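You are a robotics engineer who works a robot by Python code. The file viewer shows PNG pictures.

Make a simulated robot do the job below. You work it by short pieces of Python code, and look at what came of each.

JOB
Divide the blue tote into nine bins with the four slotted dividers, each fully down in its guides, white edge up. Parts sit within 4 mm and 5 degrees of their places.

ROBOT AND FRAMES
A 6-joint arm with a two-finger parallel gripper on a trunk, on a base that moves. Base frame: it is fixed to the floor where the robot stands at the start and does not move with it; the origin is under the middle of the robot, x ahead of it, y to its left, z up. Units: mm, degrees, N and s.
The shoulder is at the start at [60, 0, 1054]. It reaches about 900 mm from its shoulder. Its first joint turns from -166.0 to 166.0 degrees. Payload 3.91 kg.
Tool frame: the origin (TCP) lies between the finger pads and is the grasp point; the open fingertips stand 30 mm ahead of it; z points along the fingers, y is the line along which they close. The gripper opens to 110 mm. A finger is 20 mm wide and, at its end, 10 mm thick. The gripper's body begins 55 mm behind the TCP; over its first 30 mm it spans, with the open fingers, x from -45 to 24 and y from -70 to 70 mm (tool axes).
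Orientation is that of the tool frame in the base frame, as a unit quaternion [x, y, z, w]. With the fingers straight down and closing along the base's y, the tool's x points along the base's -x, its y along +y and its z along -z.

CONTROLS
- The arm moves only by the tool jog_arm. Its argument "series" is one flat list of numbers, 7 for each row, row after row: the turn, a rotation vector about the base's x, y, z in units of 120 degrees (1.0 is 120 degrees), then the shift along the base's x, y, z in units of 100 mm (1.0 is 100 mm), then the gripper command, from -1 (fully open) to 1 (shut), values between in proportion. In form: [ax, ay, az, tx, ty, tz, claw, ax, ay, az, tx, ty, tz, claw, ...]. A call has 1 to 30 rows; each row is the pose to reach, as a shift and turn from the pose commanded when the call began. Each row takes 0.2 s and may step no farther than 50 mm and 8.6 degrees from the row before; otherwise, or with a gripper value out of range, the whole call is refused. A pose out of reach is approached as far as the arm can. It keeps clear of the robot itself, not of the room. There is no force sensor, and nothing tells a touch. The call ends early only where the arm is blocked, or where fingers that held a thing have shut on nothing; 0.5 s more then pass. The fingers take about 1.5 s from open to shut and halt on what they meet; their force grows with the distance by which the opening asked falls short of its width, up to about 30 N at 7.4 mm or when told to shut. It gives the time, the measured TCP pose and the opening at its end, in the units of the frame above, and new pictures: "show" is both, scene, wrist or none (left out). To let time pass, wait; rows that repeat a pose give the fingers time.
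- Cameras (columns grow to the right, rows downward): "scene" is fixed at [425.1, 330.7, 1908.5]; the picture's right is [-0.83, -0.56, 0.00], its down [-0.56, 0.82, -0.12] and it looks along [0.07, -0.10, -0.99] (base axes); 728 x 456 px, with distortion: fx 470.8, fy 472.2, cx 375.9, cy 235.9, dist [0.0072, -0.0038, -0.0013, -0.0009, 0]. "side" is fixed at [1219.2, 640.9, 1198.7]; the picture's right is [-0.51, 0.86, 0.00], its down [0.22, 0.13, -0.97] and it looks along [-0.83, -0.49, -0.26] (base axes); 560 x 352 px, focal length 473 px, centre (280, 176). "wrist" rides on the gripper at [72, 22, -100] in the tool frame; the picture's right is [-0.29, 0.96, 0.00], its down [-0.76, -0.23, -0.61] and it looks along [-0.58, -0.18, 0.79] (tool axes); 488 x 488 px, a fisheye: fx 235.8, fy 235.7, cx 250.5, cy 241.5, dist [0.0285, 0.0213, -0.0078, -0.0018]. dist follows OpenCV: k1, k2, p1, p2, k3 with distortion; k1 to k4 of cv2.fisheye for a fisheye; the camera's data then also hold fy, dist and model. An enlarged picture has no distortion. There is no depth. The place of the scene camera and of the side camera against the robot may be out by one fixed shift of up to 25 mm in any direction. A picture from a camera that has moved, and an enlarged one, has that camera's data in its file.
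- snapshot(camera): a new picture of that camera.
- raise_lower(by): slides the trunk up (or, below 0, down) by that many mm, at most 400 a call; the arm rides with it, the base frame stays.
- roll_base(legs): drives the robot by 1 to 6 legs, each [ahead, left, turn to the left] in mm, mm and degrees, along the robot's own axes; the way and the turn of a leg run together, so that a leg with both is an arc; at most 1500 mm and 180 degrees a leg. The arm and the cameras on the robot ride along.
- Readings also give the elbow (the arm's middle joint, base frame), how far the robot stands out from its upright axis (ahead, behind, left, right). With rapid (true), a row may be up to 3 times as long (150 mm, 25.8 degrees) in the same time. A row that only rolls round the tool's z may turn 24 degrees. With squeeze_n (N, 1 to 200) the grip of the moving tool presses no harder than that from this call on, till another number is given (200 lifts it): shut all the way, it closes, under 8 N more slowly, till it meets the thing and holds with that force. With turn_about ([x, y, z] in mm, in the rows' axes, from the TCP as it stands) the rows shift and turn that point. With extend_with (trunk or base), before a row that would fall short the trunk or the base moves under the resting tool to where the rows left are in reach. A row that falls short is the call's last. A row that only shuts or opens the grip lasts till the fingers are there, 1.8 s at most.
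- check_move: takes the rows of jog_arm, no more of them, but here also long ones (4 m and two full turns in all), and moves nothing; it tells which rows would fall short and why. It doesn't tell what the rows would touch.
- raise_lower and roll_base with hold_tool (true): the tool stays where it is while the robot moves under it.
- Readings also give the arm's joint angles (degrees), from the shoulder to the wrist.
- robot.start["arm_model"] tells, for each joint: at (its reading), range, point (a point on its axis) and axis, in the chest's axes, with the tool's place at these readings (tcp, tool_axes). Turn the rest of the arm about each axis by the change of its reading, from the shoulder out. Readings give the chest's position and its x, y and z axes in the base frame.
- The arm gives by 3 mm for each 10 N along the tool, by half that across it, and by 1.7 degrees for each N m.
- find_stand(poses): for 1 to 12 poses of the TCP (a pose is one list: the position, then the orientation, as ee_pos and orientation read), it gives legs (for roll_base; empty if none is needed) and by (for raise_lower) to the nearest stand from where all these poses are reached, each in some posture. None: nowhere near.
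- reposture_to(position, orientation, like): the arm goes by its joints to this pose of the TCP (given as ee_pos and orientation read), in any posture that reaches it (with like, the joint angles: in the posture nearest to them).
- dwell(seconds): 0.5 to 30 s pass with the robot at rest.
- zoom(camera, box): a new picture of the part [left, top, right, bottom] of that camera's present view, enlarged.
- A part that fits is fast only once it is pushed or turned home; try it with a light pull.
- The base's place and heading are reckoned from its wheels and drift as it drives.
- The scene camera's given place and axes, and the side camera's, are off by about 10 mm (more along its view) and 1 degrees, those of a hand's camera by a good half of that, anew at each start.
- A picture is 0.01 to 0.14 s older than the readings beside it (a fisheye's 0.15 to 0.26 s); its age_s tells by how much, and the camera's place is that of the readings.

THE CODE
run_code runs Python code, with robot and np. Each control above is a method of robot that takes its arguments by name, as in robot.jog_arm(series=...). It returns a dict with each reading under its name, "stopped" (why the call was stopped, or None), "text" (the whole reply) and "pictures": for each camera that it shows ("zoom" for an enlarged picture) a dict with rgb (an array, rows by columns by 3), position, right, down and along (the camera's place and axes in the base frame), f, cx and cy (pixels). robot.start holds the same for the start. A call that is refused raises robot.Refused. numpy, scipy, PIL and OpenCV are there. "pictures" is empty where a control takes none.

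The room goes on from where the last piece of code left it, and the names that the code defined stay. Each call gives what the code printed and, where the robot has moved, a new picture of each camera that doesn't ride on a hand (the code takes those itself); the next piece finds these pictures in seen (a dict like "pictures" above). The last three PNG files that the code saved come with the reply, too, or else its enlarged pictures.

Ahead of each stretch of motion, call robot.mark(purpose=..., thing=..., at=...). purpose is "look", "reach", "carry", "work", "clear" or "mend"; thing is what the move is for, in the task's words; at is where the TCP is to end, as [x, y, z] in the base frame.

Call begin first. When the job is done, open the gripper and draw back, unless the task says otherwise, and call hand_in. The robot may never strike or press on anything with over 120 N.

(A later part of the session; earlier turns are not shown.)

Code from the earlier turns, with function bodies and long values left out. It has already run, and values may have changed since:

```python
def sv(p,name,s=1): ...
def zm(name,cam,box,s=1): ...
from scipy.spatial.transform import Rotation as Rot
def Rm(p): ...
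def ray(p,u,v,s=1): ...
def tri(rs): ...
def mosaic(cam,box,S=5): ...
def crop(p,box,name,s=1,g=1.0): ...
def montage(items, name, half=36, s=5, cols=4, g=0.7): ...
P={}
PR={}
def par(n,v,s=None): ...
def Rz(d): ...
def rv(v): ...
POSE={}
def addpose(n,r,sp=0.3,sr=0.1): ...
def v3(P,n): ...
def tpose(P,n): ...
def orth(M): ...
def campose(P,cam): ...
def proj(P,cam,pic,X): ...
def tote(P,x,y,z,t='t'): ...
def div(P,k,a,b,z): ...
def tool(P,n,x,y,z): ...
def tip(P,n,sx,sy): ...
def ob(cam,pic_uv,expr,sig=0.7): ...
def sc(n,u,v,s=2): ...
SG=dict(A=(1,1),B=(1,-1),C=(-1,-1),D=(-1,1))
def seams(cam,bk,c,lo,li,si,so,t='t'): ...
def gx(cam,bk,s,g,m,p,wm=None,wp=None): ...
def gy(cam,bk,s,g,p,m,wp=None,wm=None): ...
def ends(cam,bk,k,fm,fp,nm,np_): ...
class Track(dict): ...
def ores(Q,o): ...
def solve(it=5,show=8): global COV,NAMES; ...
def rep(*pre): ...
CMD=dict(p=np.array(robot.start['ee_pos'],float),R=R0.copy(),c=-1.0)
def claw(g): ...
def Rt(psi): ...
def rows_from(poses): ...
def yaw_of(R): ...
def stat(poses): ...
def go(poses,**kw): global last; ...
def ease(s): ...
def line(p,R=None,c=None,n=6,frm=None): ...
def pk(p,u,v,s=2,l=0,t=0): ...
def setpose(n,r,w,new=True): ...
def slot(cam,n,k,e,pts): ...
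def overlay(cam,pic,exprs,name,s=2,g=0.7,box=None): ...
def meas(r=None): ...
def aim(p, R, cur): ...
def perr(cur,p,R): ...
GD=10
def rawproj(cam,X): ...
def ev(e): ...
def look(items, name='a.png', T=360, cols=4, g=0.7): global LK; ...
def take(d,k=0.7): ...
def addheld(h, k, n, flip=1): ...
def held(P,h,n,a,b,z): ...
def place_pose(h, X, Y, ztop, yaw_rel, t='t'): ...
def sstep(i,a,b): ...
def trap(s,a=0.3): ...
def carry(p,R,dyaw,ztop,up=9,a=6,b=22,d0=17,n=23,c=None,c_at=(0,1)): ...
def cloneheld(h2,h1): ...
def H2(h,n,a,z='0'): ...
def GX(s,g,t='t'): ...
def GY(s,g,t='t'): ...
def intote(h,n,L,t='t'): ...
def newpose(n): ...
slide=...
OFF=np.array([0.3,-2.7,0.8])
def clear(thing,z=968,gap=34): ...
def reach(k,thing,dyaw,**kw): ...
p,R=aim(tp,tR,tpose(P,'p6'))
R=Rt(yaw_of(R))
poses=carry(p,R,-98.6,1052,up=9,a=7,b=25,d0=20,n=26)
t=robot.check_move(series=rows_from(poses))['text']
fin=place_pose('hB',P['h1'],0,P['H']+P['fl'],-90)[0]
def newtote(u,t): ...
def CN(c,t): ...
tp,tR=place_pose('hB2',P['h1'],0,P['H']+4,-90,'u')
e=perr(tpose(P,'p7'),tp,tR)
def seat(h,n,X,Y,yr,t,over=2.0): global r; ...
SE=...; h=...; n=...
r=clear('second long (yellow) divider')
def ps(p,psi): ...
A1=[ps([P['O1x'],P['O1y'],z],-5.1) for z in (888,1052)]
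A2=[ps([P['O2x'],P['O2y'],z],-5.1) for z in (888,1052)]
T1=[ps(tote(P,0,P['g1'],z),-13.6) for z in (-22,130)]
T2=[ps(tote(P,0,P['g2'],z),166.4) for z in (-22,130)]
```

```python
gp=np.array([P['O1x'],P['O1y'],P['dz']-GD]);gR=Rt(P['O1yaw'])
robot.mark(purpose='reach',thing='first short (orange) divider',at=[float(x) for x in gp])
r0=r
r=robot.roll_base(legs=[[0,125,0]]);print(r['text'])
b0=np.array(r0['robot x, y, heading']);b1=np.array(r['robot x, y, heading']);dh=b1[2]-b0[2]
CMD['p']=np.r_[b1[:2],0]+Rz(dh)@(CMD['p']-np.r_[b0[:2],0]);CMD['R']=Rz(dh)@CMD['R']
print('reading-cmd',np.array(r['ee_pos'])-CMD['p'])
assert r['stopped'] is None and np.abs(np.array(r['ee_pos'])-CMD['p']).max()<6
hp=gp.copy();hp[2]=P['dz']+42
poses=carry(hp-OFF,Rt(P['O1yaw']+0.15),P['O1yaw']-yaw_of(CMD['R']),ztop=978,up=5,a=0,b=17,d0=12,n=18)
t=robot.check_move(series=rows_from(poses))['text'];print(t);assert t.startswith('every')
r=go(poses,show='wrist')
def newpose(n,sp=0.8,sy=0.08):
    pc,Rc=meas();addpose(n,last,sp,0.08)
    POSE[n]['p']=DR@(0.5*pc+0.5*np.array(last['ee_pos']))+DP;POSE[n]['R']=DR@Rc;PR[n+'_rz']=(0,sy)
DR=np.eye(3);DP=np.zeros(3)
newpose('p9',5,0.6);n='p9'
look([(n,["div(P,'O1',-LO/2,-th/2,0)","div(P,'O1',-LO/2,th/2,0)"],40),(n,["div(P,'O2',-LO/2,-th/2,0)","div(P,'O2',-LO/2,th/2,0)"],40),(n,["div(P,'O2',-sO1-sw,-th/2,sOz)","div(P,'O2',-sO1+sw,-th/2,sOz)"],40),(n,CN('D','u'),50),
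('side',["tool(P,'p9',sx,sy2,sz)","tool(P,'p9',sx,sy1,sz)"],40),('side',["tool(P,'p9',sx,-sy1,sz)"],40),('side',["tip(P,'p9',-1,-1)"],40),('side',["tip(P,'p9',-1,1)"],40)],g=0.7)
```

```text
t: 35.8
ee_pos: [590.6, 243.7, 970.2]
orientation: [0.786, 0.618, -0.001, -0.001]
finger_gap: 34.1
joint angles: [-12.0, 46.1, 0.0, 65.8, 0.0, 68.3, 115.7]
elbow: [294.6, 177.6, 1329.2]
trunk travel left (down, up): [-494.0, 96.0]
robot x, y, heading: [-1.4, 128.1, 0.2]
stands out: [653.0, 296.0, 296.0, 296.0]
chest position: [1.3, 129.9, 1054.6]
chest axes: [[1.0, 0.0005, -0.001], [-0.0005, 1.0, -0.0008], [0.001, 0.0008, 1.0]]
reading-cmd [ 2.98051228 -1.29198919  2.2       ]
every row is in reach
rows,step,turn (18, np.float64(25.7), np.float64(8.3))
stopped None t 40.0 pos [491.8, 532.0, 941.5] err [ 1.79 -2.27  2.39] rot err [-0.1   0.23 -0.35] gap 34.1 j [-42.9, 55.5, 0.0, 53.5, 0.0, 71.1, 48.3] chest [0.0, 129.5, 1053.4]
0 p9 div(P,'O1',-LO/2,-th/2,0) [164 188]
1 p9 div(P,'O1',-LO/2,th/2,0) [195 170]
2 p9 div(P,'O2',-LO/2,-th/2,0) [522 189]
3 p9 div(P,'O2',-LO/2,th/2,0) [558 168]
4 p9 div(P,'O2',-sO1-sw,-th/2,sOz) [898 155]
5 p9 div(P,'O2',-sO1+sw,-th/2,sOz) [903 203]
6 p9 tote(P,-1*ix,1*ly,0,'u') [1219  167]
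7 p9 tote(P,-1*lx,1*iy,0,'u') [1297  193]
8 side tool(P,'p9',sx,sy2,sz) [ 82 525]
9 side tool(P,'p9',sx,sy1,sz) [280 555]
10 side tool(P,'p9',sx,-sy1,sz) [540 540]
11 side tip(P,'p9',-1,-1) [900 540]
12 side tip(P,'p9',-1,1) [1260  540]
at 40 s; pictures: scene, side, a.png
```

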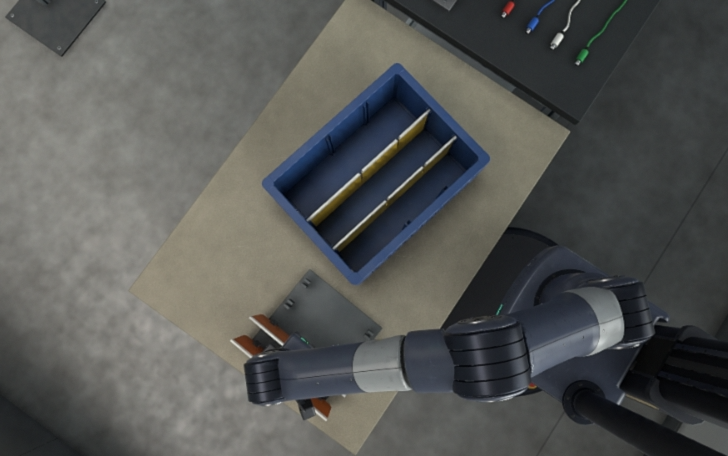

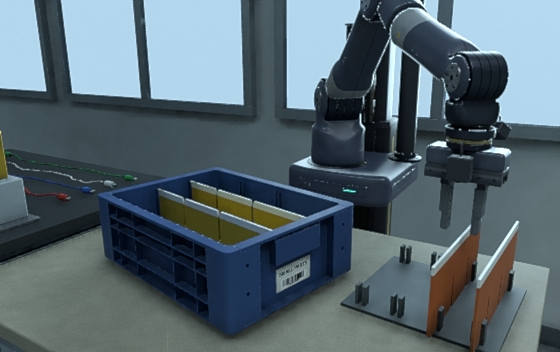

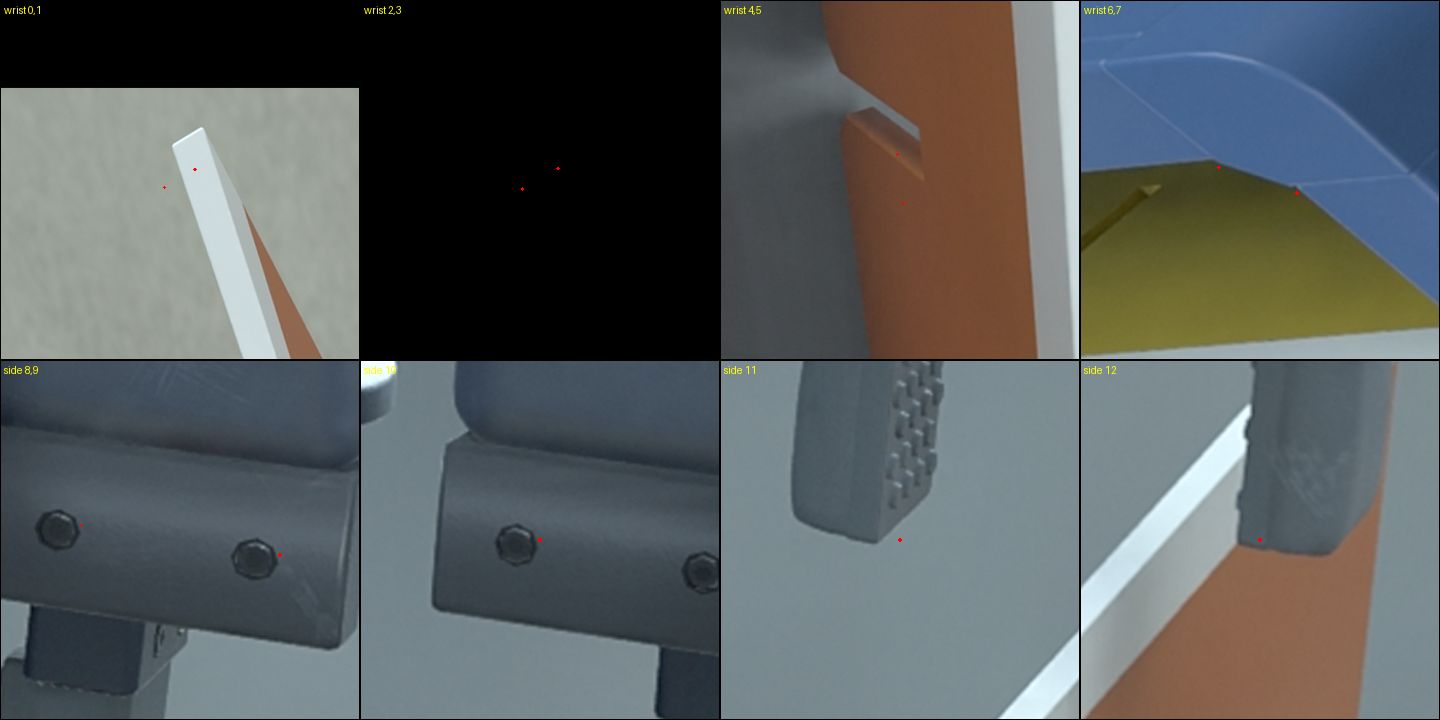

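```python
take({0:(172,146),1:(203,127),4:(919,130),5:(924,181),6:(1214,160),7:(1295,186),8:(57,529),9:(254,559),10:(516,544),11:(877,544),12:(1237,545)})
solve(5,2);rep('p9');print('vision-cmd',perr(tpose(P,'p9'),CMD['p'],CMD['R']),'to hover',perr(tpose(P,'p9'),hp,gR))
look([('scene',SE(X,Y+'-sf','y')+SE(X,Y+'+sf','y'),30) for X in ('h1','h2') for Y in ('g1','g2')]+[('scene',CN(c,'u'),40) for c in 'ABCD'],g=0.9)
```

```text
rms 0.71 327
   158 side tip(P,'p1',1,-1) [1.7 1.4]
   159 side tip(P,'p1',-1,1) [2.  0.7]
p9_px=1.47±0.42  p9_rx=0.01±0.05  p9_py=-2.29±0.41  p9_ry=-0.03±0.07  p9_pz=-0.49±0.31  p9_rz=0.05±0.07
vision-cmd (array([ 3.18, -4.23,  1.44]), array([-0.24,  0.19, -0.25])) to hover (array([ 2.88, -1.53,  0.64]), array([-0.24,  0.19, -0.1 ]))
0 scene tote(P,h1+-1*th/2,g1-sf,fl+H,'u') [246 153]
1 scene tote(P,h1+1*th/2,g1-sf,fl+H,'u') [214 120]
2 scene tote(P,h1+-1*th/2,g1+sf,fl+H,'u') [145 244]
3 scene tote(P,h1+1*th/2,g1+sf,fl+H,'u') [113 210]
4 scene tote(P,h1+-1*th/2,g2-sf,fl+H,'u') [607 152]
5 scene tote(P,h1+1*th/2,g2-sf,fl+H,'u') [575 119]
6 scene tote(P,h1+-1*th/2,g2+sf,fl+H,'u') [505 244]
7 scene tote(P,h1+1*th/2,g2+sf,fl+H,'u') [474 210]
8 scene tote(P,h2+-1*th/2,g1-sf,fl+H,'u') [965 153]
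9 scene tote(P,h2+1*th/2,g1-sf,fl+H,'u') [933 119]
10 scene tote(P,h2+-1*th/2,g1+sf,fl+H,'u') [865 244]
11 scene tote(P,h2+1*th/2,g1+sf,fl+H,'u') [833 210]
12 scene tote(P,h2+-1*th/2,g2-sf,fl+H,'u') [1326  152]
13 scene tote(P,h2+1*th/2,g2-sf,fl+H,'u') [1294  118]
14 scene tote(P,h2+-1*th/2,g2+sf,fl+H,'u') [1225  244]
15 scene tote(P,h2+1*th/2,g2+sf,fl+H,'u') [1193  210]
16 scene tote(P,1*ix,1*ly,0,'u') [184 501]
17 scene tote(P,1*lx,1*iy,0,'u') [178 581]
18 scene tote(P,1*ix,-1*ly,0,'u') [499 541]
19 scene tote(P,1*lx,-1*iy,0,'u') [580 543]
20 scene tote(P,-1*ix,-1*ly,0,'u') [898 581]
21 scene tote(P,-1*lx,-1*iy,0,'u') [900 501]
22 scene tote(P,-1*ix,1*ly,0,'u') [1301  541]
23 scene tote(P,-1*lx,1*iy,0,'u') [1220  538]
at 40 s; pictures: a.png
```

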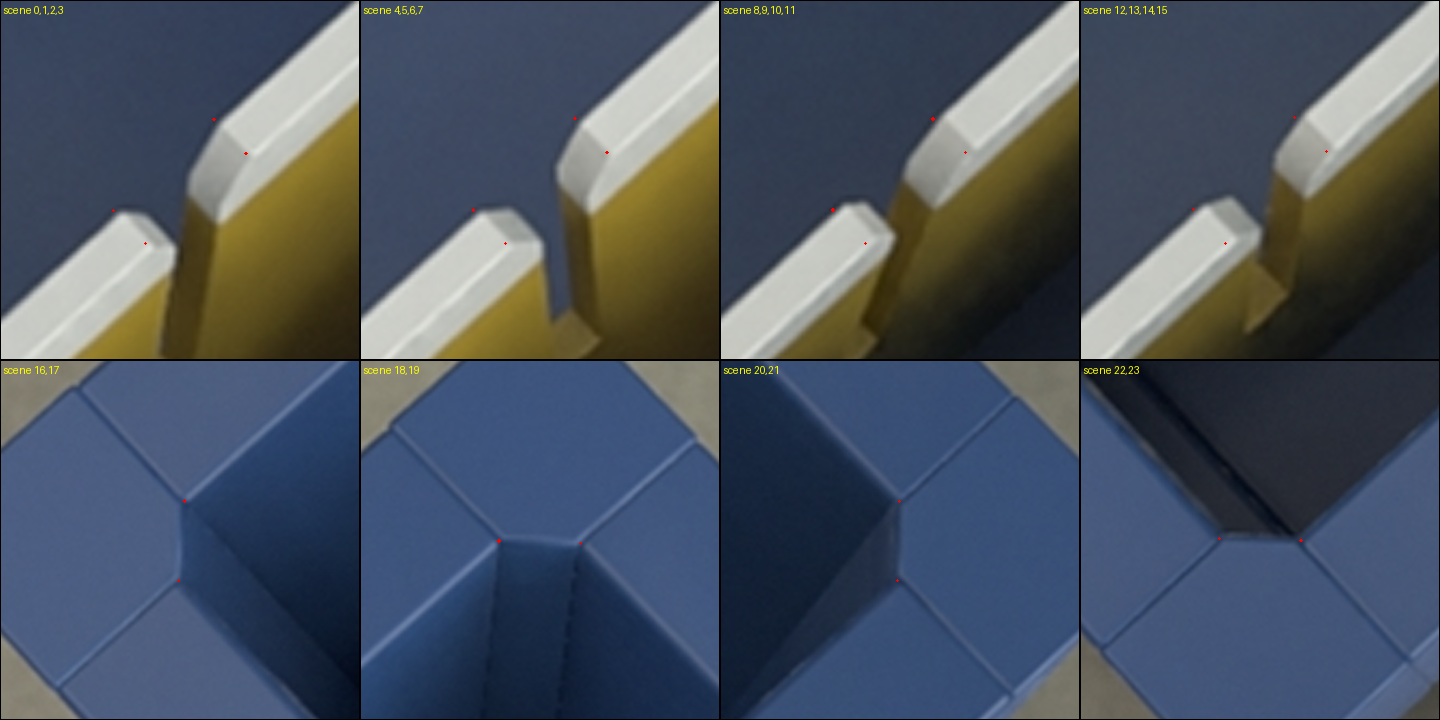

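```python
DP=np.array([1.5,-2.3,0])
def meas2():
    pc,Rc=meas();return 0.5*pc+0.5*np.array(last['ee_pos'])+DP,Rc
gp=np.array([P['O1x'],P['O1y'],P['dz']-GD]);gR=Rt(P['O1yaw'])
p,R=aim(gp,gR,tpose(P,'p9'));R=Rt(yaw_of(R))
r=go(slide(p,R,5),show='wrist');e=perr(meas2(),gp,gR);print(e)
if np.abs(e[0]).max()<2.2 and np.abs(e[1]).max()<0.7:
    r=go([(CMD['p'],CMD['R'],1.0)],show='wrist');print(perr(meas2(),gp,gR))
    newpose('p10');addheld('hC','O1','p10');h,n='hC','p10'
    look([(n,[f"held(P,'{h}','{n}',sO2-sw,th/2,sOz)",f"held(P,'{h}','{n}',sO2+sw,th/2,sOz)"],30),(n,["div(P,'O2',-sO1-sw,-th/2,sOz)","div(P,'O2',-sO1+sw,-th/2,sOz)"],40),(n,CN('D','u'),50),('side',[f"tool(P,'{n}',sx,sy2,sz)",f"tool(P,'{n}',sx,sy1,sz)"],40),('side',H2(h,n,'LO/2'),30),('side',H2(h,n,'LO/2-ch','-H'),30),
    ('scene',H2(h,n,'LO/2'),30),('scene',H2(h,n,'-LO/2'),30)],g=0.7)
```

```text
rows,step,turn (5, np.float64(16.3), np.float64(0.0))
stopped None t 41.4 pos [490.6, 533.7, 887.9] err [ 3.46 -2.11  1.42] rot err [-0.33  0.24  0.13] gap 34.1 j [-43.2, 59.7, 0.0, 55.5, 0.0, 65.1, 48.1] chest [0.1, 129.6, 1053.4]
(array([ 1.49, -0.53, -0.11]), array([-0.28,  0.35,  0.28]))
rows,step,turn (1, np.float64(0.0), np.float64(0.0))
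stopped None t 42.4 pos [489.1, 533.6, 887.9] err [ 1.96 -2.21  1.42] rot err [-0.44  0.36  0.13] gap 3.3 j [-43.3, 59.7, 0.0, 55.4, 0.0, 65.2, 48.1] chest [0.1, 129.6, 1053.4]
(array([ 0.15, -0.06,  0.13]), array([-0.29,  0.39,  0.24]))
[ 0.21 -0.01 -9.87] [-0.33 -0.36  0.24]
0 p10 held(P,'hC','p10',sO2-sw,th/2,sOz) [169 145]
1 p10 held(P,'hC','p10',sO2+sw,th/2,sOz) [191 212]
2 p10 div(P,'O2',-sO1-sw,-th/2,sOz) [539 156]
3 p10 div(P,'O2',-sO1+sw,-th/2,sOz) [542 203]
4 p10 tote(P,-1*ix,1*ly,0,'u') [855 171]
5 p10 tote(P,-1*lx,1*iy,0,'u') [941 190]
6 side tool(P,'p10',sx,sy2,sz) [1162  162]
7 side tool(P,'p10',sx,sy1,sz) [1359  199]
8 side held(P,'hC','p10',LO/2,-th/2,0) [156 534]
9 side held(P,'hC','p10',LO/2,th/2,0) [203 546]
10 side held(P,'hC','p10',LO/2-ch,-th/2,-H) [517 532]
11 side held(P,'hC','p10',LO/2-ch,th/2,-H) [563 548]
12 scene held(P,'hC','p10',LO/2,-th/2,0) [917 520]
13 scene held(P,'hC','p10',LO/2,th/2,0) [887 557]
14 scene held(P,'hC','p10',-LO/2,-th/2,0) [1275  518]
15 scene held(P,'hC','p10',-LO/2,th/2,0) [1246  556]
at 42 s; pictures: scene, side, a.png
```

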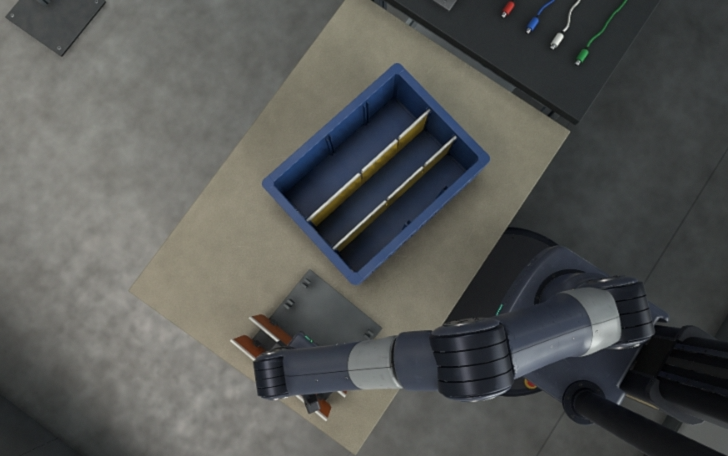

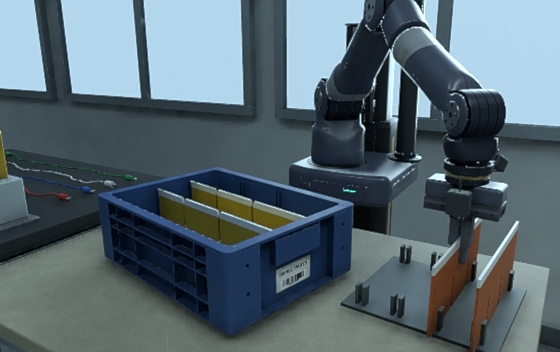

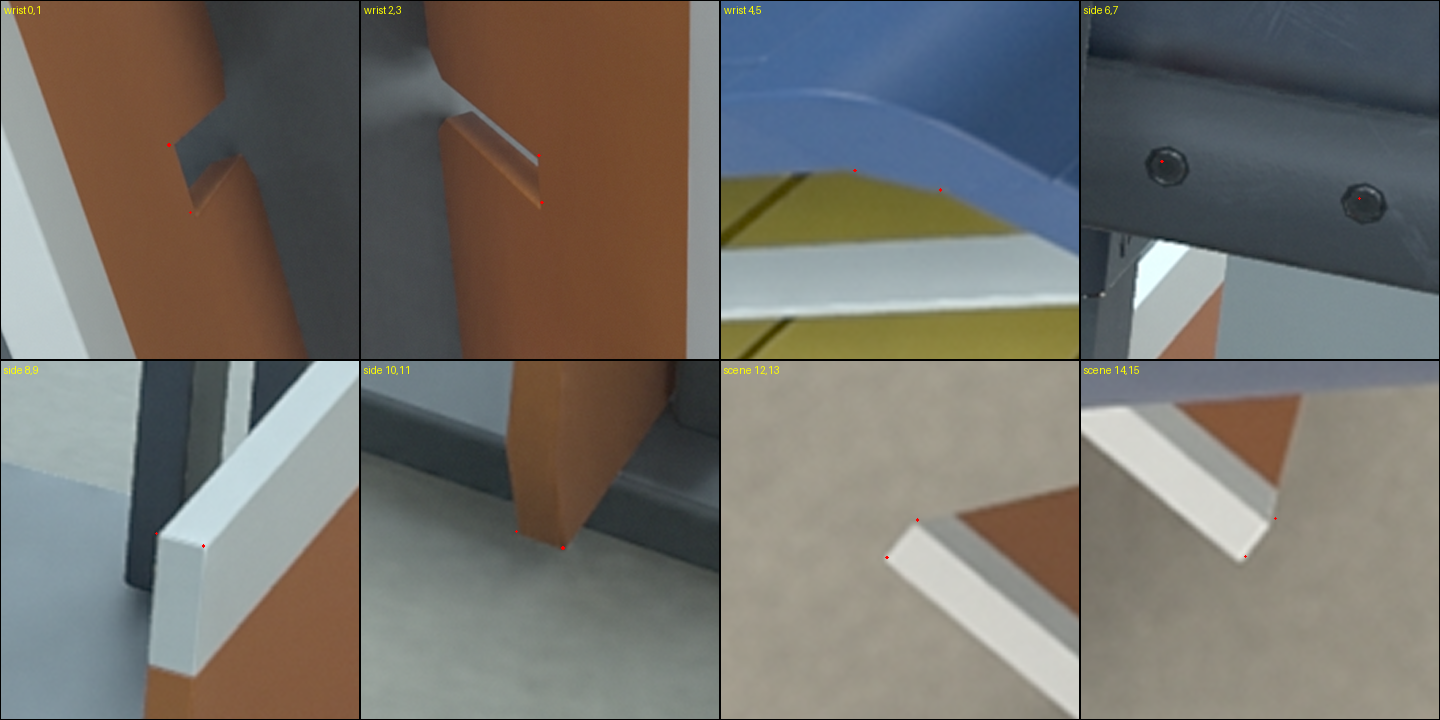

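```python
take({0:(174,146),1:(196,215),2:(538,158),3:(541,210),4:(854,170),5:(941,190),6:(1167,166),7:(1364,203),8:(158,535),9:(205,547),10:(519,533),11:(565,549),12:(917,521),13:(886,558),14:(1271,525),15:(1242,563)})
solve(5,2);rep('hC','p10');print('vision-cmd',perr(tpose(P,'p10'),CMD['p'],CMD['R']))
tp,tR=place_pose('hC',0,P['g1']-0.3,P['H']+4,0,'u')
p,R=aim(tp,tR,tpose(P,'p10'))
w=Rot.from_matrix(R@Rt(yaw_of(R)).T).as_rotvec(degrees=True);print(w)
R=rv([0.1,0.2,0])@Rt(yaw_of(R))
poses=carry(p,R,-8.6,1052,up=9,a=6,b=23,d0=18,n=24)
for q,Rq,c in poses: print(q.round(0),end='; ')
t=robot.check_move(series=rows_from(poses))['text'];print(t);assert t.startswith('every')
fin=place_pose('hC',0,P['g1'],P['H']+P['fl'],0,'u')[0]
robot.mark(purpose='carry',thing='first short (orange) divider',at=[float(x) for x in fin])
r=go(poses,show='wrist');newpose('p11',1.2,0.12);print(perr(meas2(),tp,tR))
cloneheld('hC2','hC');h,n='hC2','p11'
look([(n,[f"held(P,'{h}','{n}',sO2-sw,th/2,sOz)",f"held(P,'{h}','{n}',sO2+sw,th/2,sOz)"],30),(n,GX(-1,'g2','u'),40),(n,CN('C','u'),50),(n,GY(-1,'h2','u'),40),
('side',H2(h,n,'LO/2'),30),('side',H2(h,n,'-LO/2'),30),('side',H2(h,n,'LO/2-ch','-H'),30),('side',H2(h,n,'-LO/2+ch','-H')[1:],30),
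('scene',H2(h,n,'LO/2'),30),('scene',H2(h,n,'-LO/2'),30),('scene',H2(h,n,'LO/2-ch','-H')[1:],30),('side',[f"tool(P,'{n}',sx,sy2,sz)",f"tool(P,'{n}',sx,sy1,sz)"],40)],g=0.65)
```

```text
rms 0.7 343
   158 side tip(P,'p1',1,-1) [1.7 1.4]
   159 side tip(P,'p1',-1,1) [2.  0.8]
p10_px=-0.19±0.36  p10_rx=-0.09±0.05  p10_py=0.28±0.37  p10_ry=0.02±0.07  p10_pz=-0.29±0.30  p10_rz=0.02±0.06  hC_px=0.04±0.18  hC_py=0.05±0.12  hC_pz=-10.09±0.30  hC_rx=-0.12±0.08  hC_ry=-0.40±0.13  hC_rz=0.15±0.08
vision-cmd (array([ 3.14, -4.01,  1.27]), array([-0.38,  0.41,  0.02]))
[ 2.96926017e-01 -4.44647075e-02 -6.81314376e-05]
[487. 536. 891.]; [487. 536. 906.]; [487. 536. 928.]; [487. 536. 955.]; [487. 536. 984.]; [ 487.  536. 1011.]; [ 487.  535. 1033.]; [ 488.  526. 1047.]; [ 491.  506. 1052.]; [ 494.  474. 1052.]; [ 499.  434. 1052.]; [ 504.  392. 1052.]; [ 508.  350. 1052.]; [ 513.  309. 1052.]; [ 518.  267. 1052.]; [ 523.  225. 1052.]; [ 528.  183. 1052.]; [ 532.  142. 1052.]; [ 537.  102. 1050.]; [ 541.   70. 1045.]; [ 543.   49. 1037.]; [ 544.   41. 1030.]; [ 544.   40. 1024.]; [ 544.   40. 1022.]; every row is in reach
rows,step,turn (24, np.float64(42.0), np.float64(0.7))
stopped None t 48.1 pos [545.7, 36.9, 1022.8] err [ 1.7  -2.61  0.73] rot err [-0.19  0.04 -0.39] gap 3.3 j [10.6, 35.6, 0.0, 73.5, -0.1, 71.1, 3.2] chest [0.6, 129.3, 1053.2]
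(array([ 0.15, -0.41,  0.53]), array([ 0.03, -0.  , -0.25]))
0 p11 held(P,'hC2','p11',sO2-sw,th/2,sOz) [169 144]
1 p11 held(P,'hC2','p11',sO2+sw,th/2,sOz) [191 213]
2 p11 tote(P,-1*gdx,g2-gw,gz,'u') [487 203]
3 p11 tote(P,-1*gdx,g2+gw,gz,'u') [595 153]
4 p11 tote(P,-1*ix,-1*ly,0,'u') [900 139]
5 p11 tote(P,-1*lx,-1*iy,0,'u') [898 218]
6 p11 tote(P,h2-gw,-1*gdy,gz,'u') [1229  124]
7 p11 tote(P,h2+gw,-1*gdy,gz,'u') [1288  232]
8 side held(P,'hC2','p11',LO/2,-th/2,0) [169 537]
9 side held(P,'hC2','p11',LO/2,th/2,0) [192 543]
10 side held(P,'hC2','p11',-LO/2,-th/2,0) [525 538]
11 side held(P,'hC2','p11',-LO/2,th/2,0) [556 543]
12 side held(P,'hC2','p11',LO/2-ch,-th/2,-H) [889 535]
13 side held(P,'hC2','p11',LO/2-ch,th/2,-H) [912 545]
14 side held(P,'hC2','p11',-LO/2+ch,th/2,-H) [1260  540]
15 scene held(P,'hC2','p11',LO/2,-th/2,0) [197 887]
16 scene held(P,'hC2','p11',LO/2,th/2,0) [163 917]
17 scene held(P,'hC2','p11',-LO/2,-th/2,0) [556 885]
18 scene held(P,'hC2','p11',-LO/2,th/2,0) [522 916]
19 scene held(P,'hC2','p11',LO/2-ch,th/2,-H) [900 902]
20 side tool(P,'p11',sx,sy2,sz) [1206  893]
21 side tool(P,'p11',sx,sy1,sz) [1315  908]
at 48 s; pictures: scene, side, a.png
```

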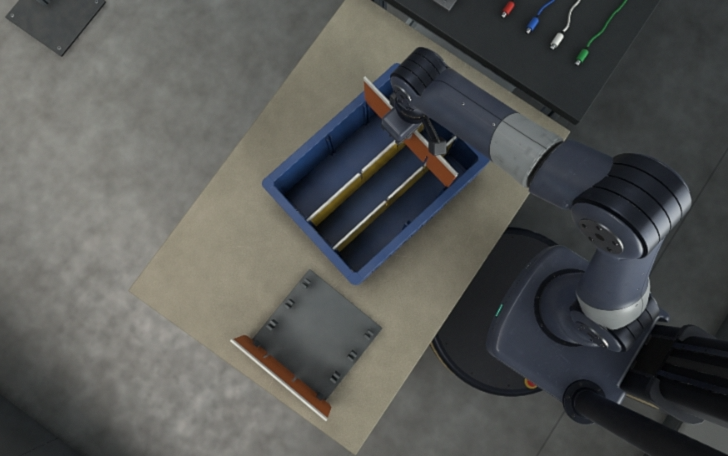

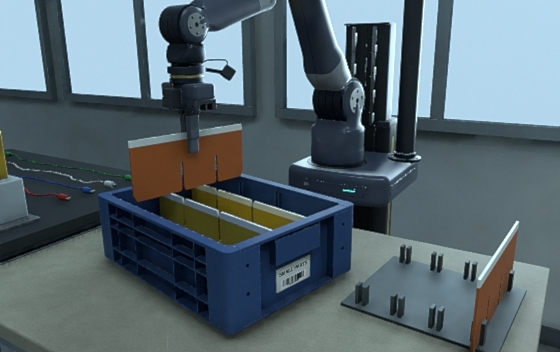

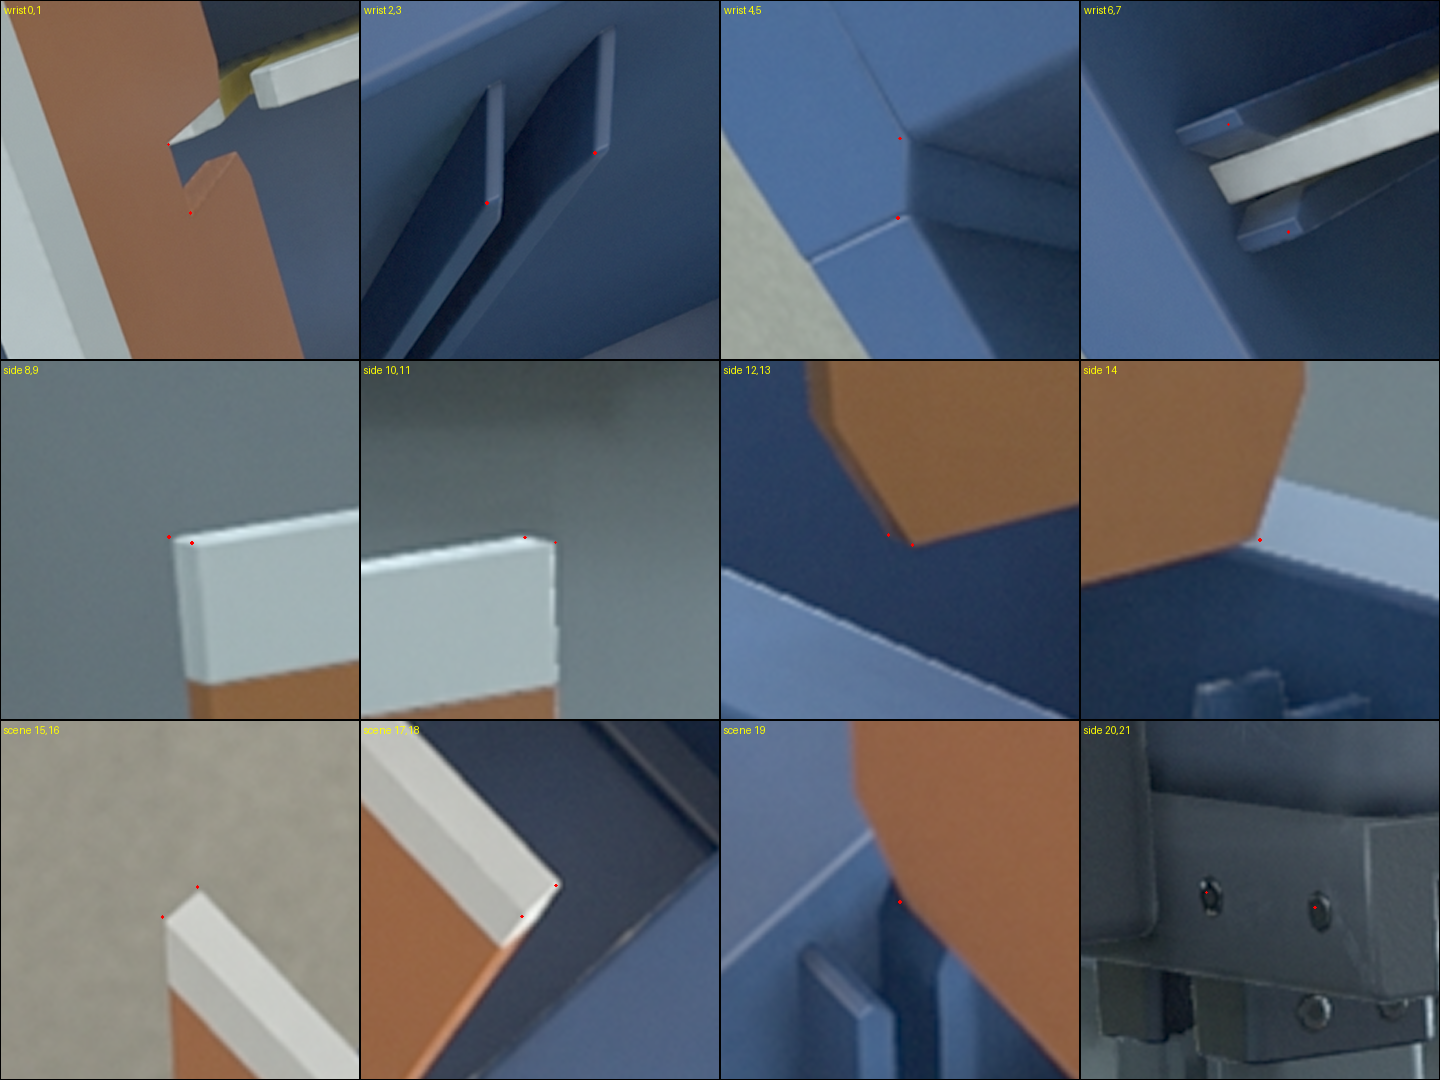

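```python
take({0:(169,144),1:(191,213),2:(493,199),3:(601,149),4:(909,138),5:(907,217),6:(1238,117),7:(1298,224),8:(171,539),9:(194,545),10:(525,536),11:(556,542),13:(914,546),14:(1257,539),15:(199,889),16:(165,920),17:(562,883),18:(528,914),19:(902,904),20:(1211,896),21:(1320,911)})
solve(5,2);rep('hC2');intote('hC2','p11',P['LO'],'u')
tp,tR=place_pose('hC2',0,P['g1']-0.3,P['H']+4,0,'u');e=perr(tpose(P,'p11'),tp,tR);print(e,'vision-cmd',perr(tpose(P,'p11'),CMD['p'],CMD['R']))
if np.abs(e[0][:2]).max()<1.3 and np.abs(e[1]).max()<0.4:
    seat('hC2','p11',0,P['g1']-0.3,0,'u',2.5);newpose('p12')
    cloneheld('hC3','hC2');h,n='hC3','p12'
    look([(n,[f"held(P,'{h}','{n}',-40,-th/2,0)",f"held(P,'{h}','{n}',-70,th/2,0)"],50),('side',SE('-LO/2','g1','x'),30),('side',SE('h2','g1','x'),30),('side',SE('90','g1','x'),30),
    ('scene',SE('LO/2','g1','x'),40),('scene',SE('-LO/2','g1','x'),40),('side',SE('h1','g1','x'),30),('scene',CN('A','u'),40)],g=0.75)
```

```text
rms 0.72 364
   158 side tip(P,'p1',1,-1) [1.6 1.5]
   159 side tip(P,'p1',-1,1) [2.  0.7]
hC2_px=0.07±0.14  hC2_rx=-0.21±0.11  hC2_py=0.08±0.16  hC2_ry=-0.39±0.07  hC2_pz=-9.98±0.19  hC2_rz=0.07±0.08
top+ [128.81 -86.36 116.26]  top- [-128.46  -85.76  116.41]  bot+ [128.74 -86.44   4.35]  bot- [-128.53  -85.84    4.49]  
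(array([-0.  , -0.73,  0.42]), array([-0.03,  0.04, -0.13])) vision-cmd (array([ 3.06, -4.62,  1.86]), array([-0.24,  0.27, -0.22]))
rows,step,turn (15, np.float64(13.7), np.float64(0.1))
stopped None t 51.3 pos [546.4, 38.3, 894.2] err [ 2.39 -1.93  3.26] rot err [-0.07  0.28 -0.41] gap 3.3 j [10.5, 46.8, 0.0, 80.0, -0.1, 53.5, 3.3] chest [0.3, 129.3, 1053.4]
(array([0.04, 2.35, 2.68]), array([ 0.07, -0.02, -0.1 ]))
0 p12 held(P,'hC3','p12',-40,-th/2,0) [208 284]
1 p12 held(P,'hC3','p12',-70,th/2,0) [145  48]
2 side tote(P,-LO/2,g1+-1*th/2,fl+H,'u') [524 176]
3 side tote(P,-LO/2,g1+1*th/2,fl+H,'u') [555 184]
4 side tote(P,h2,g1+-1*th/2,fl+H,'u') [885 175]
5 side tote(P,h2,g1+1*th/2,fl+H,'u') [914 185]
6 side tote(P,90,g1+-1*th/2,fl+H,'u') [1247  175]
7 side tote(P,90,g1+1*th/2,fl+H,'u') [1272  185]
8 scene tote(P,LO/2,g1+-1*th/2,fl+H,'u') [193 528]
9 scene tote(P,LO/2,g1+1*th/2,fl+H,'u') [167 551]
10 scene tote(P,-LO/2,g1+-1*th/2,fl+H,'u') [553 528]
11 scene tote(P,-LO/2,g1+1*th/2,fl+H,'u') [528 551]
12 side tote(P,h1,g1+-1*th/2,fl+H,'u') [886 535]
13 side tote(P,h1,g1+1*th/2,fl+H,'u') [913 545]
14 scene tote(P,1*ix,1*ly,0,'u') [1262  500]
15 scene tote(P,1*lx,1*iy,0,'u') [1256  580]
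at 51 s; pictures: scene, side, a.png
```

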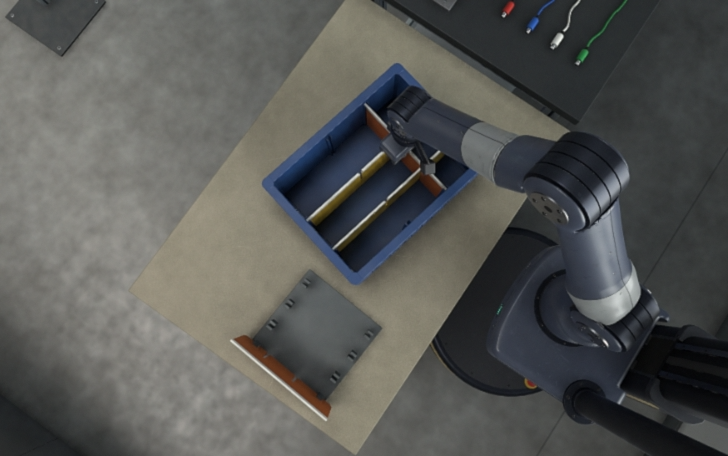

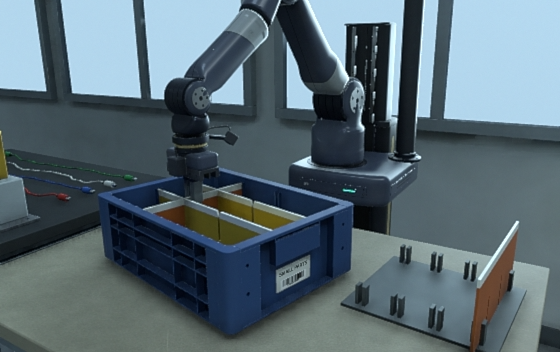

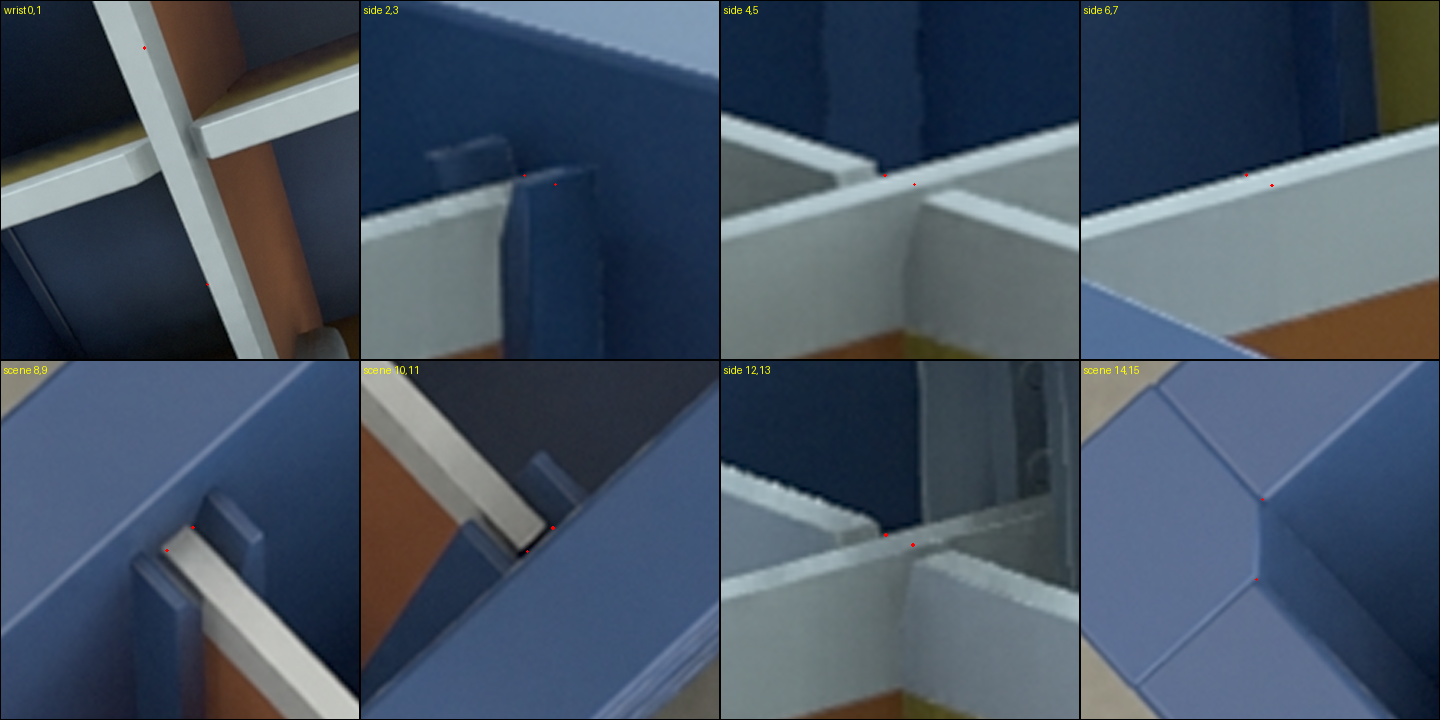

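```python
OFF=np.array([3.1,-4.1,1.3])
gp=np.array([P['O2x'],P['O2y'],P['dz']-GD]);gR=Rt(P['O2yaw'])
tq=tote(P,0,P['g2'],0,'u')-OFF
y0=P['O2yaw'];y1=P['uyaw']+180
up=lambda q,z: np.array([q[0],q[1],z])
test=[(up(CMD['p'],968),CMD['R'],0),(up(gp-OFF,975),gR,0),(gp-OFF,gR,0),(up(gp-OFF,1048),gR,0)]+[(up(gp-OFF+(tq-gp+OFF)*s,1048),Rt(y0+(y1-y0)*s),0) for s in (0.25,0.5,0.75,1)]+[(up(tq,892),Rt(y1),0)]
t=robot.check_move(series=rows_from(test))['text'];print(t)
if t.startswith('every'):
    clear('first short (orange) divider')
    poses=carry(gp-OFF,Rt(y0+0.0),y0-yaw_of(CMD['R']),ztop=978,up=5,a=0,b=18,d0=15,n=24)
    for q,Rq,c in poses: print(q.round(0),end='; ')
    t=robot.check_move(series=rows_from(poses))['text'];print(t);assert t.startswith('every')
    robot.mark(purpose='reach',thing='second short (orange) divider',at=[float(x) for x in gp])
    r=go(poses,show='wrist');e=perr(meas2(),gp,gR);print(e)
    if np.abs(e[0]).max()<2.5 and np.abs(e[1]).max()<0.7:
        r=go([(CMD['p'],CMD['R'],1.0)],show='wrist');print(perr(meas2(),gp,gR))
    newpose('p13',1.2,0.12);addheld('hD','O2','p13');h,n='hD','p13'
    look([(n,[f"held(P,'{h}','{n}',-sO1-sw,th/2,sOz)",f"held(P,'{h}','{n}',-sO1+sw,th/2,sOz)"],30),(n,CN('D','u'),50),('side',[f"tool(P,'{n}',sx,-sy1,sz)"],40),('side',[f"tool(P,'{n}',sx,sy2,sz)",f"tool(P,'{n}',sx,sy1,sz)"],40),('side',H2(h,n,'LO/2'),30),('side',H2(h,n,'-LO/2'),30),
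    ('scene',H2(h,n,'LO/2'),30),('scene',H2(h,n,'-LO/2'),30)],g=0.7)
```

```text
every row is in reach
rows,step,turn (6, np.float64(23.8), np.float64(0.0))
stopped None t 53.4 pos [545.3, 37.9, 970.8] err [ 1.29 -2.33  2.8 ] rot err [-0.07  0.28 -0.41] gap 34.0 j [10.6, 39.4, 0.0, 77.4, -0.1, 63.5, 3.2] chest [0.6, 129.3, 1053.2]
[544.  41. 969.]; [543.  50. 971.]; [541.  69. 975.]; [538. 101. 977.]; [535. 142. 978.]; [531. 186. 978.]; [526. 230. 978.]; [522. 274. 978.]; [518. 318. 978.]; [514. 362. 978.]; [510. 406. 978.]; [506. 450. 978.]; [502. 494. 978.]; [498. 535. 978.]; [495. 567. 978.]; [493. 586. 975.]; [493. 594. 967.]; [493. 596. 955.]; [493. 596. 940.]; [493. 596. 924.]; [493. 596. 909.]; [493. 596. 897.]; [493. 596. 889.]; [493. 596. 887.]; every row is in reach
rows,step,turn (24, np.float64(44.3), np.float64(0.7))
stopped None t 59.1 pos [495.3, 593.5, 888.0] err [ 2.79 -2.01  1.35] rot err [-0.21  0.35 -0.1 ] gap 34.0 j [-46.7, 67.2, 0.0, 40.1, 0.1, 73.0, 51.9] chest [-0.2, 130.6, 1054.0]
(array([ 0.87, -0.34,  0.42]), array([-0.2 ,  0.4 , -0.08]))
rows,step,turn (1, np.float64(0.0), np.float64(0.0))
stopped None t 60.1 pos [495.4, 593.9, 888.0] err [ 2.89 -1.61  1.35] rot err [-0.33  0.36 -0.1 ] gap 3.4 j [-46.8, 67.2, 0.0, 39.9, 0.1, 73.1, 51.9] chest [-0.2, 130.6, 1054.0]
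(array([0.94, 0.03, 0.4 ]), array([-0.24,  0.44, -0.07]))
[ 1.   -0.16 -9.59] [-0.28 -0.41 -0.07]
0 p13 held(P,'hD','p13',-sO1-sw,th/2,sOz) [170 150]
1 p13 held(P,'hD','p13',-sO1+sw,th/2,sOz) [189 209]
2 p13 tote(P,-1*ix,1*ly,0,'u') [492 171]
3 p13 tote(P,-1*lx,1*iy,0,'u') [584 190]
4 side tool(P,'p13',sx,-sy1,sz) [901 180]
5 side tool(P,'p13',sx,sy2,sz) [1158  161]
6 side tool(P,'p13',sx,sy1,sz) [1365  200]
7 side held(P,'hD','p13',LO/2,-th/2,0) [156 534]
8 side held(P,'hD','p13',LO/2,th/2,0) [205 547]
9 side held(P,'hD','p13',-LO/2,-th/2,0) [516 535]
10 side held(P,'hD','p13',-LO/2,th/2,0) [567 545]
11 scene held(P,'hD','p13',LO/2,-th/2,0) [914 522]
12 scene held(P,'hD','p13',LO/2,th/2,0) [883 560]
13 scene held(P,'hD','p13',-LO/2,-th/2,0) [1275  522]
14 scene held(P,'hD','p13',-LO/2,th/2,0) [1245  560]
at 60 s; pictures: scene, side, a.png
```

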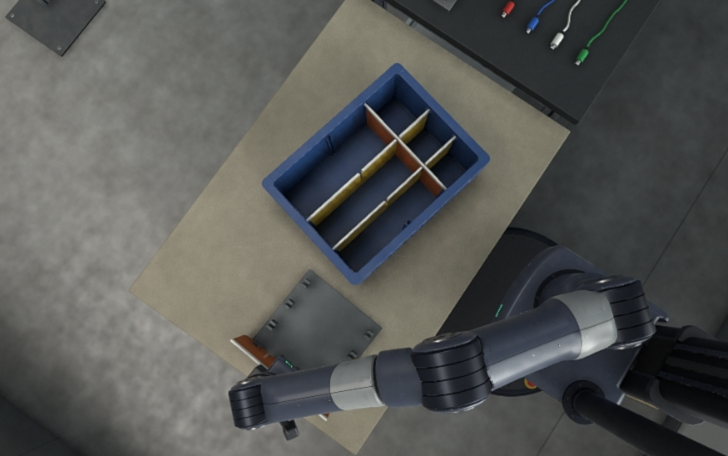

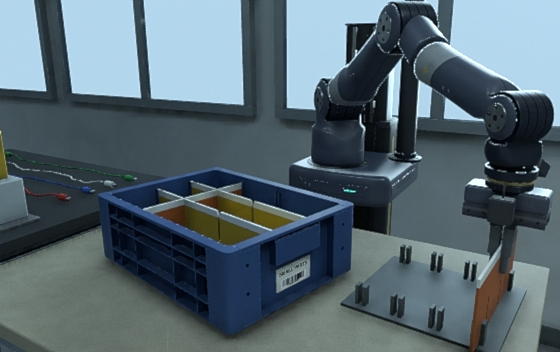

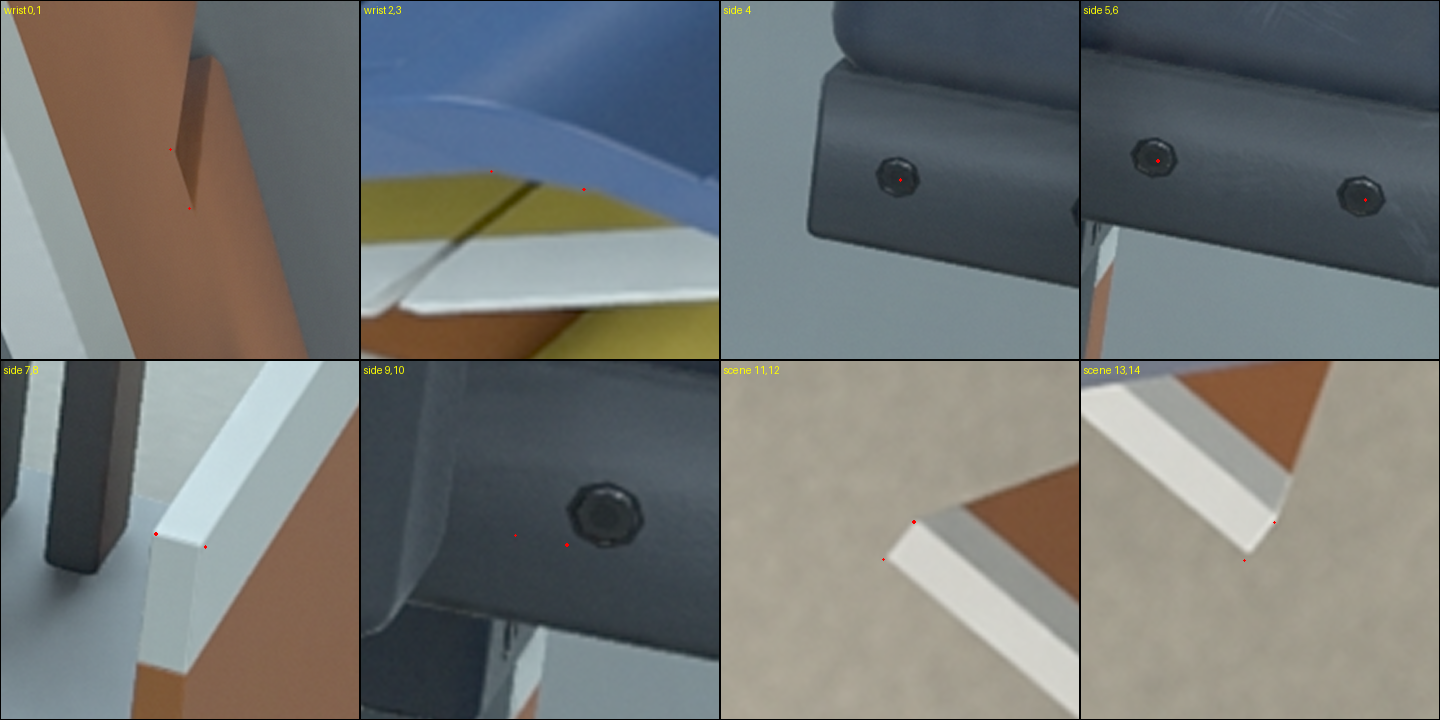

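```python
take({0:(175,151),1:(194,211),4:(898,177),5:(1154,158),6:(1361,196),7:(154,533),8:(203,546),11:(917,520),12:(886,558),13:(1279,516),14:(1249,554)})
solve(5,2);rep('hD','p13');print('vision-cmd',perr(tpose(P,'p13'),CMD['p'],CMD['R']))
tp,tR=place_pose('hD',0,P['g2']-0.2,P['H']+4,180,'u')
p=tp-np.array([3.1,-4.5,1.8]);R=rv([0.15,-0.25,0.2])@tR
_trap=trap
trap=lambda s,a=0.17:_trap(s,a)
poses=carry(p,R,171.5,1050,up=8,a=4,b=29,d0=24,n=30)
trap=_trap
for q,Rq,c in poses: print(q.round(0),round(yaw_of(Rq)),end='; ')
print(stat(poses))
t=robot.check_move(series=rows_from(poses))['text'];print(t);assert t.startswith('every')
fin=place_pose('hD',0,P['g2'],P['H']+P['fl'],180,'u')[0]
robot.mark(purpose='carry',thing='second short (orange) divider',at=[float(x) for x in fin])
r=go(poses,show='wrist');newpose('p14',1.2,0.12);print(perr(meas2(),tp,tR))
cloneheld('hD2','hD');h,n='hD2','p14'
look([(n,[f"held(P,'{h}','{n}',-sO1-sw,th/2,sOz)",f"held(P,'{h}','{n}',-sO1+sw,th/2,sOz)"],30),(n,GX(1,'g1','u'),40),(n,CN('A','u'),50),(n,GY(1,'h1','u'),40),
('side',H2(h,n,'LO/2'),30),('side',H2(h,n,'-LO/2'),30),('side',H2(h,n,'-LO/2+ch','-H'),30),('side',H2(h,n,'LO/2-ch','-H')[:1],30),
('scene',H2(h,n,'LO/2'),30),('scene',H2(h,n,'-LO/2'),30),('scene',CN('A','u'),40),('scene',CN('D','u'),40)],g=0.65)
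```

```text
rms 0.71 375
   158 side tip(P,'p1',1,-1) [1.6 1.5]
   159 side tip(P,'p1',-1,1) [2.  0.7]
p13_px=-0.33±0.40  p13_rx=0.00±0.07  p13_py=-0.39±0.40  p13_ry=-0.01±0.08  p13_pz=0.15±0.31  p13_rz=0.01±0.11  hD_px=0.71±0.20  hD_py=0.12±0.15  hD_pz=-9.16±0.51  hD_rx=-0.12±0.22  hD_ry=-0.52±0.22  hD_rz=-0.05±0.12
vision-cmd (array([ 3.71, -4.46,  1.86]), array([-0.24,  0.43, -0.06]))
[493. 596. 893.] -5; [493. 596. 911.] -5; [493. 596. 937.] -5; [493. 596. 968.] -5; [ 493.  595. 1000.] -5; [ 494.  588. 1026.] -2; [ 496.  575. 1044.] 3; [ 499.  555. 1050.] 10; [ 503.  533. 1050.] 19; [ 507.  512. 1050.] 27; [ 511.  490. 1050.] 35; [ 514.  469. 1050.] 44; [ 518.  447. 1050.] 52; [ 522.  425. 1050.] 60; [ 525.  404. 1050.] 68; [ 529.  382. 1050.] 77; [ 533.  361. 1050.] 85; [ 537.  339. 1050.] 93; [ 540.  318. 1050.] 101; [ 544.  296. 1050.] 110; [ 548.  274. 1050.] 118; [ 551.  253. 1050.] 126; [ 555.  231. 1050.] 134; [ 559.  210. 1050.] 143; [ 562.  188. 1048.] 151; [ 566.  168. 1043.] 159; [ 568.  155. 1036.] 164; [ 569.  148. 1029.] 166; [ 569.  147. 1024.] 166; [ 569.  147. 1023.] 166; (30, np.float64(31.3), np.float64(8.3))
every row is in reach
rows,step,turn (30, np.float64(31.3), np.float64(8.3))
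stopped None t 66.4 pos [570.3, 144.3, 1024.2] err [ 0.88 -3.18  1.67] rot err [ 0.1  -0.05  0.07] gap 3.4 j [-1.6, 37.3, 0.0, 70.4, 0.4, 71.3, -165.0] chest [1.0, 129.5, 1054.3]
(array([ 0.43, -1.36,  0.82]), array([ 0.33, -0.29,  0.21]))
0 p14 held(P,'hD2','p14',-sO1-sw,th/2,sOz) [170 149]
1 p14 held(P,'hD2','p14',-sO1+sw,th/2,sOz) [189 209]
2 p14 tote(P,1*gdx,g1-gw,gz,'u') [595 153]
3 p14 tote(P,1*gdx,g1+gw,gz,'u') [487 203]
4 p14 tote(P,1*ix,1*ly,0,'u') [895 142]
5 p14 tote(P,1*lx,1*iy,0,'u') [903 215]
6 p14 tote(P,h1-gw,1*gdy,gz,'u') [1292  226]
7 p14 tote(P,h1+gw,1*gdy,gz,'u') [1225  132]
8 side held(P,'hD2','p14',LO/2,-th/2,0) [197 542]
9 side held(P,'hD2','p14',LO/2,th/2,0) [163 537]
10 side held(P,'hD2','p14',-LO/2,-th/2,0) [552 543]
11 side held(P,'hD2','p14',-LO/2,th/2,0) [527 537]
12 side held(P,'hD2','p14',-LO/2+ch,-th/2,-H) [913 546]
13 side held(P,'hD2','p14',-LO/2+ch,th/2,-H) [886 535]
14 side held(P,'hD2','p14',LO/2-ch,-th/2,-H) [1260  540]
15 scene held(P,'hD2','p14',LO/2,-th/2,0) [163 916]
16 scene held(P,'hD2','p14',LO/2,th/2,0) [197 884]
17 scene held(P,'hD2','p14',-LO/2,-th/2,0) [522 914]
18 scene held(P,'hD2','p14',-LO/2,th/2,0) [557 884]
19 scene tote(P,1*ix,1*ly,0,'u') [902 860]
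20 scene tote(P,1*lx,1*iy,0,'u') [896 940]
21 scene tote(P,-1*ix,1*ly,0,'u') [1301  901]
22 scene tote(P,-1*lx,1*iy,0,'u') [1219  899]
at 66 s; pictures: scene, side, a.png
```

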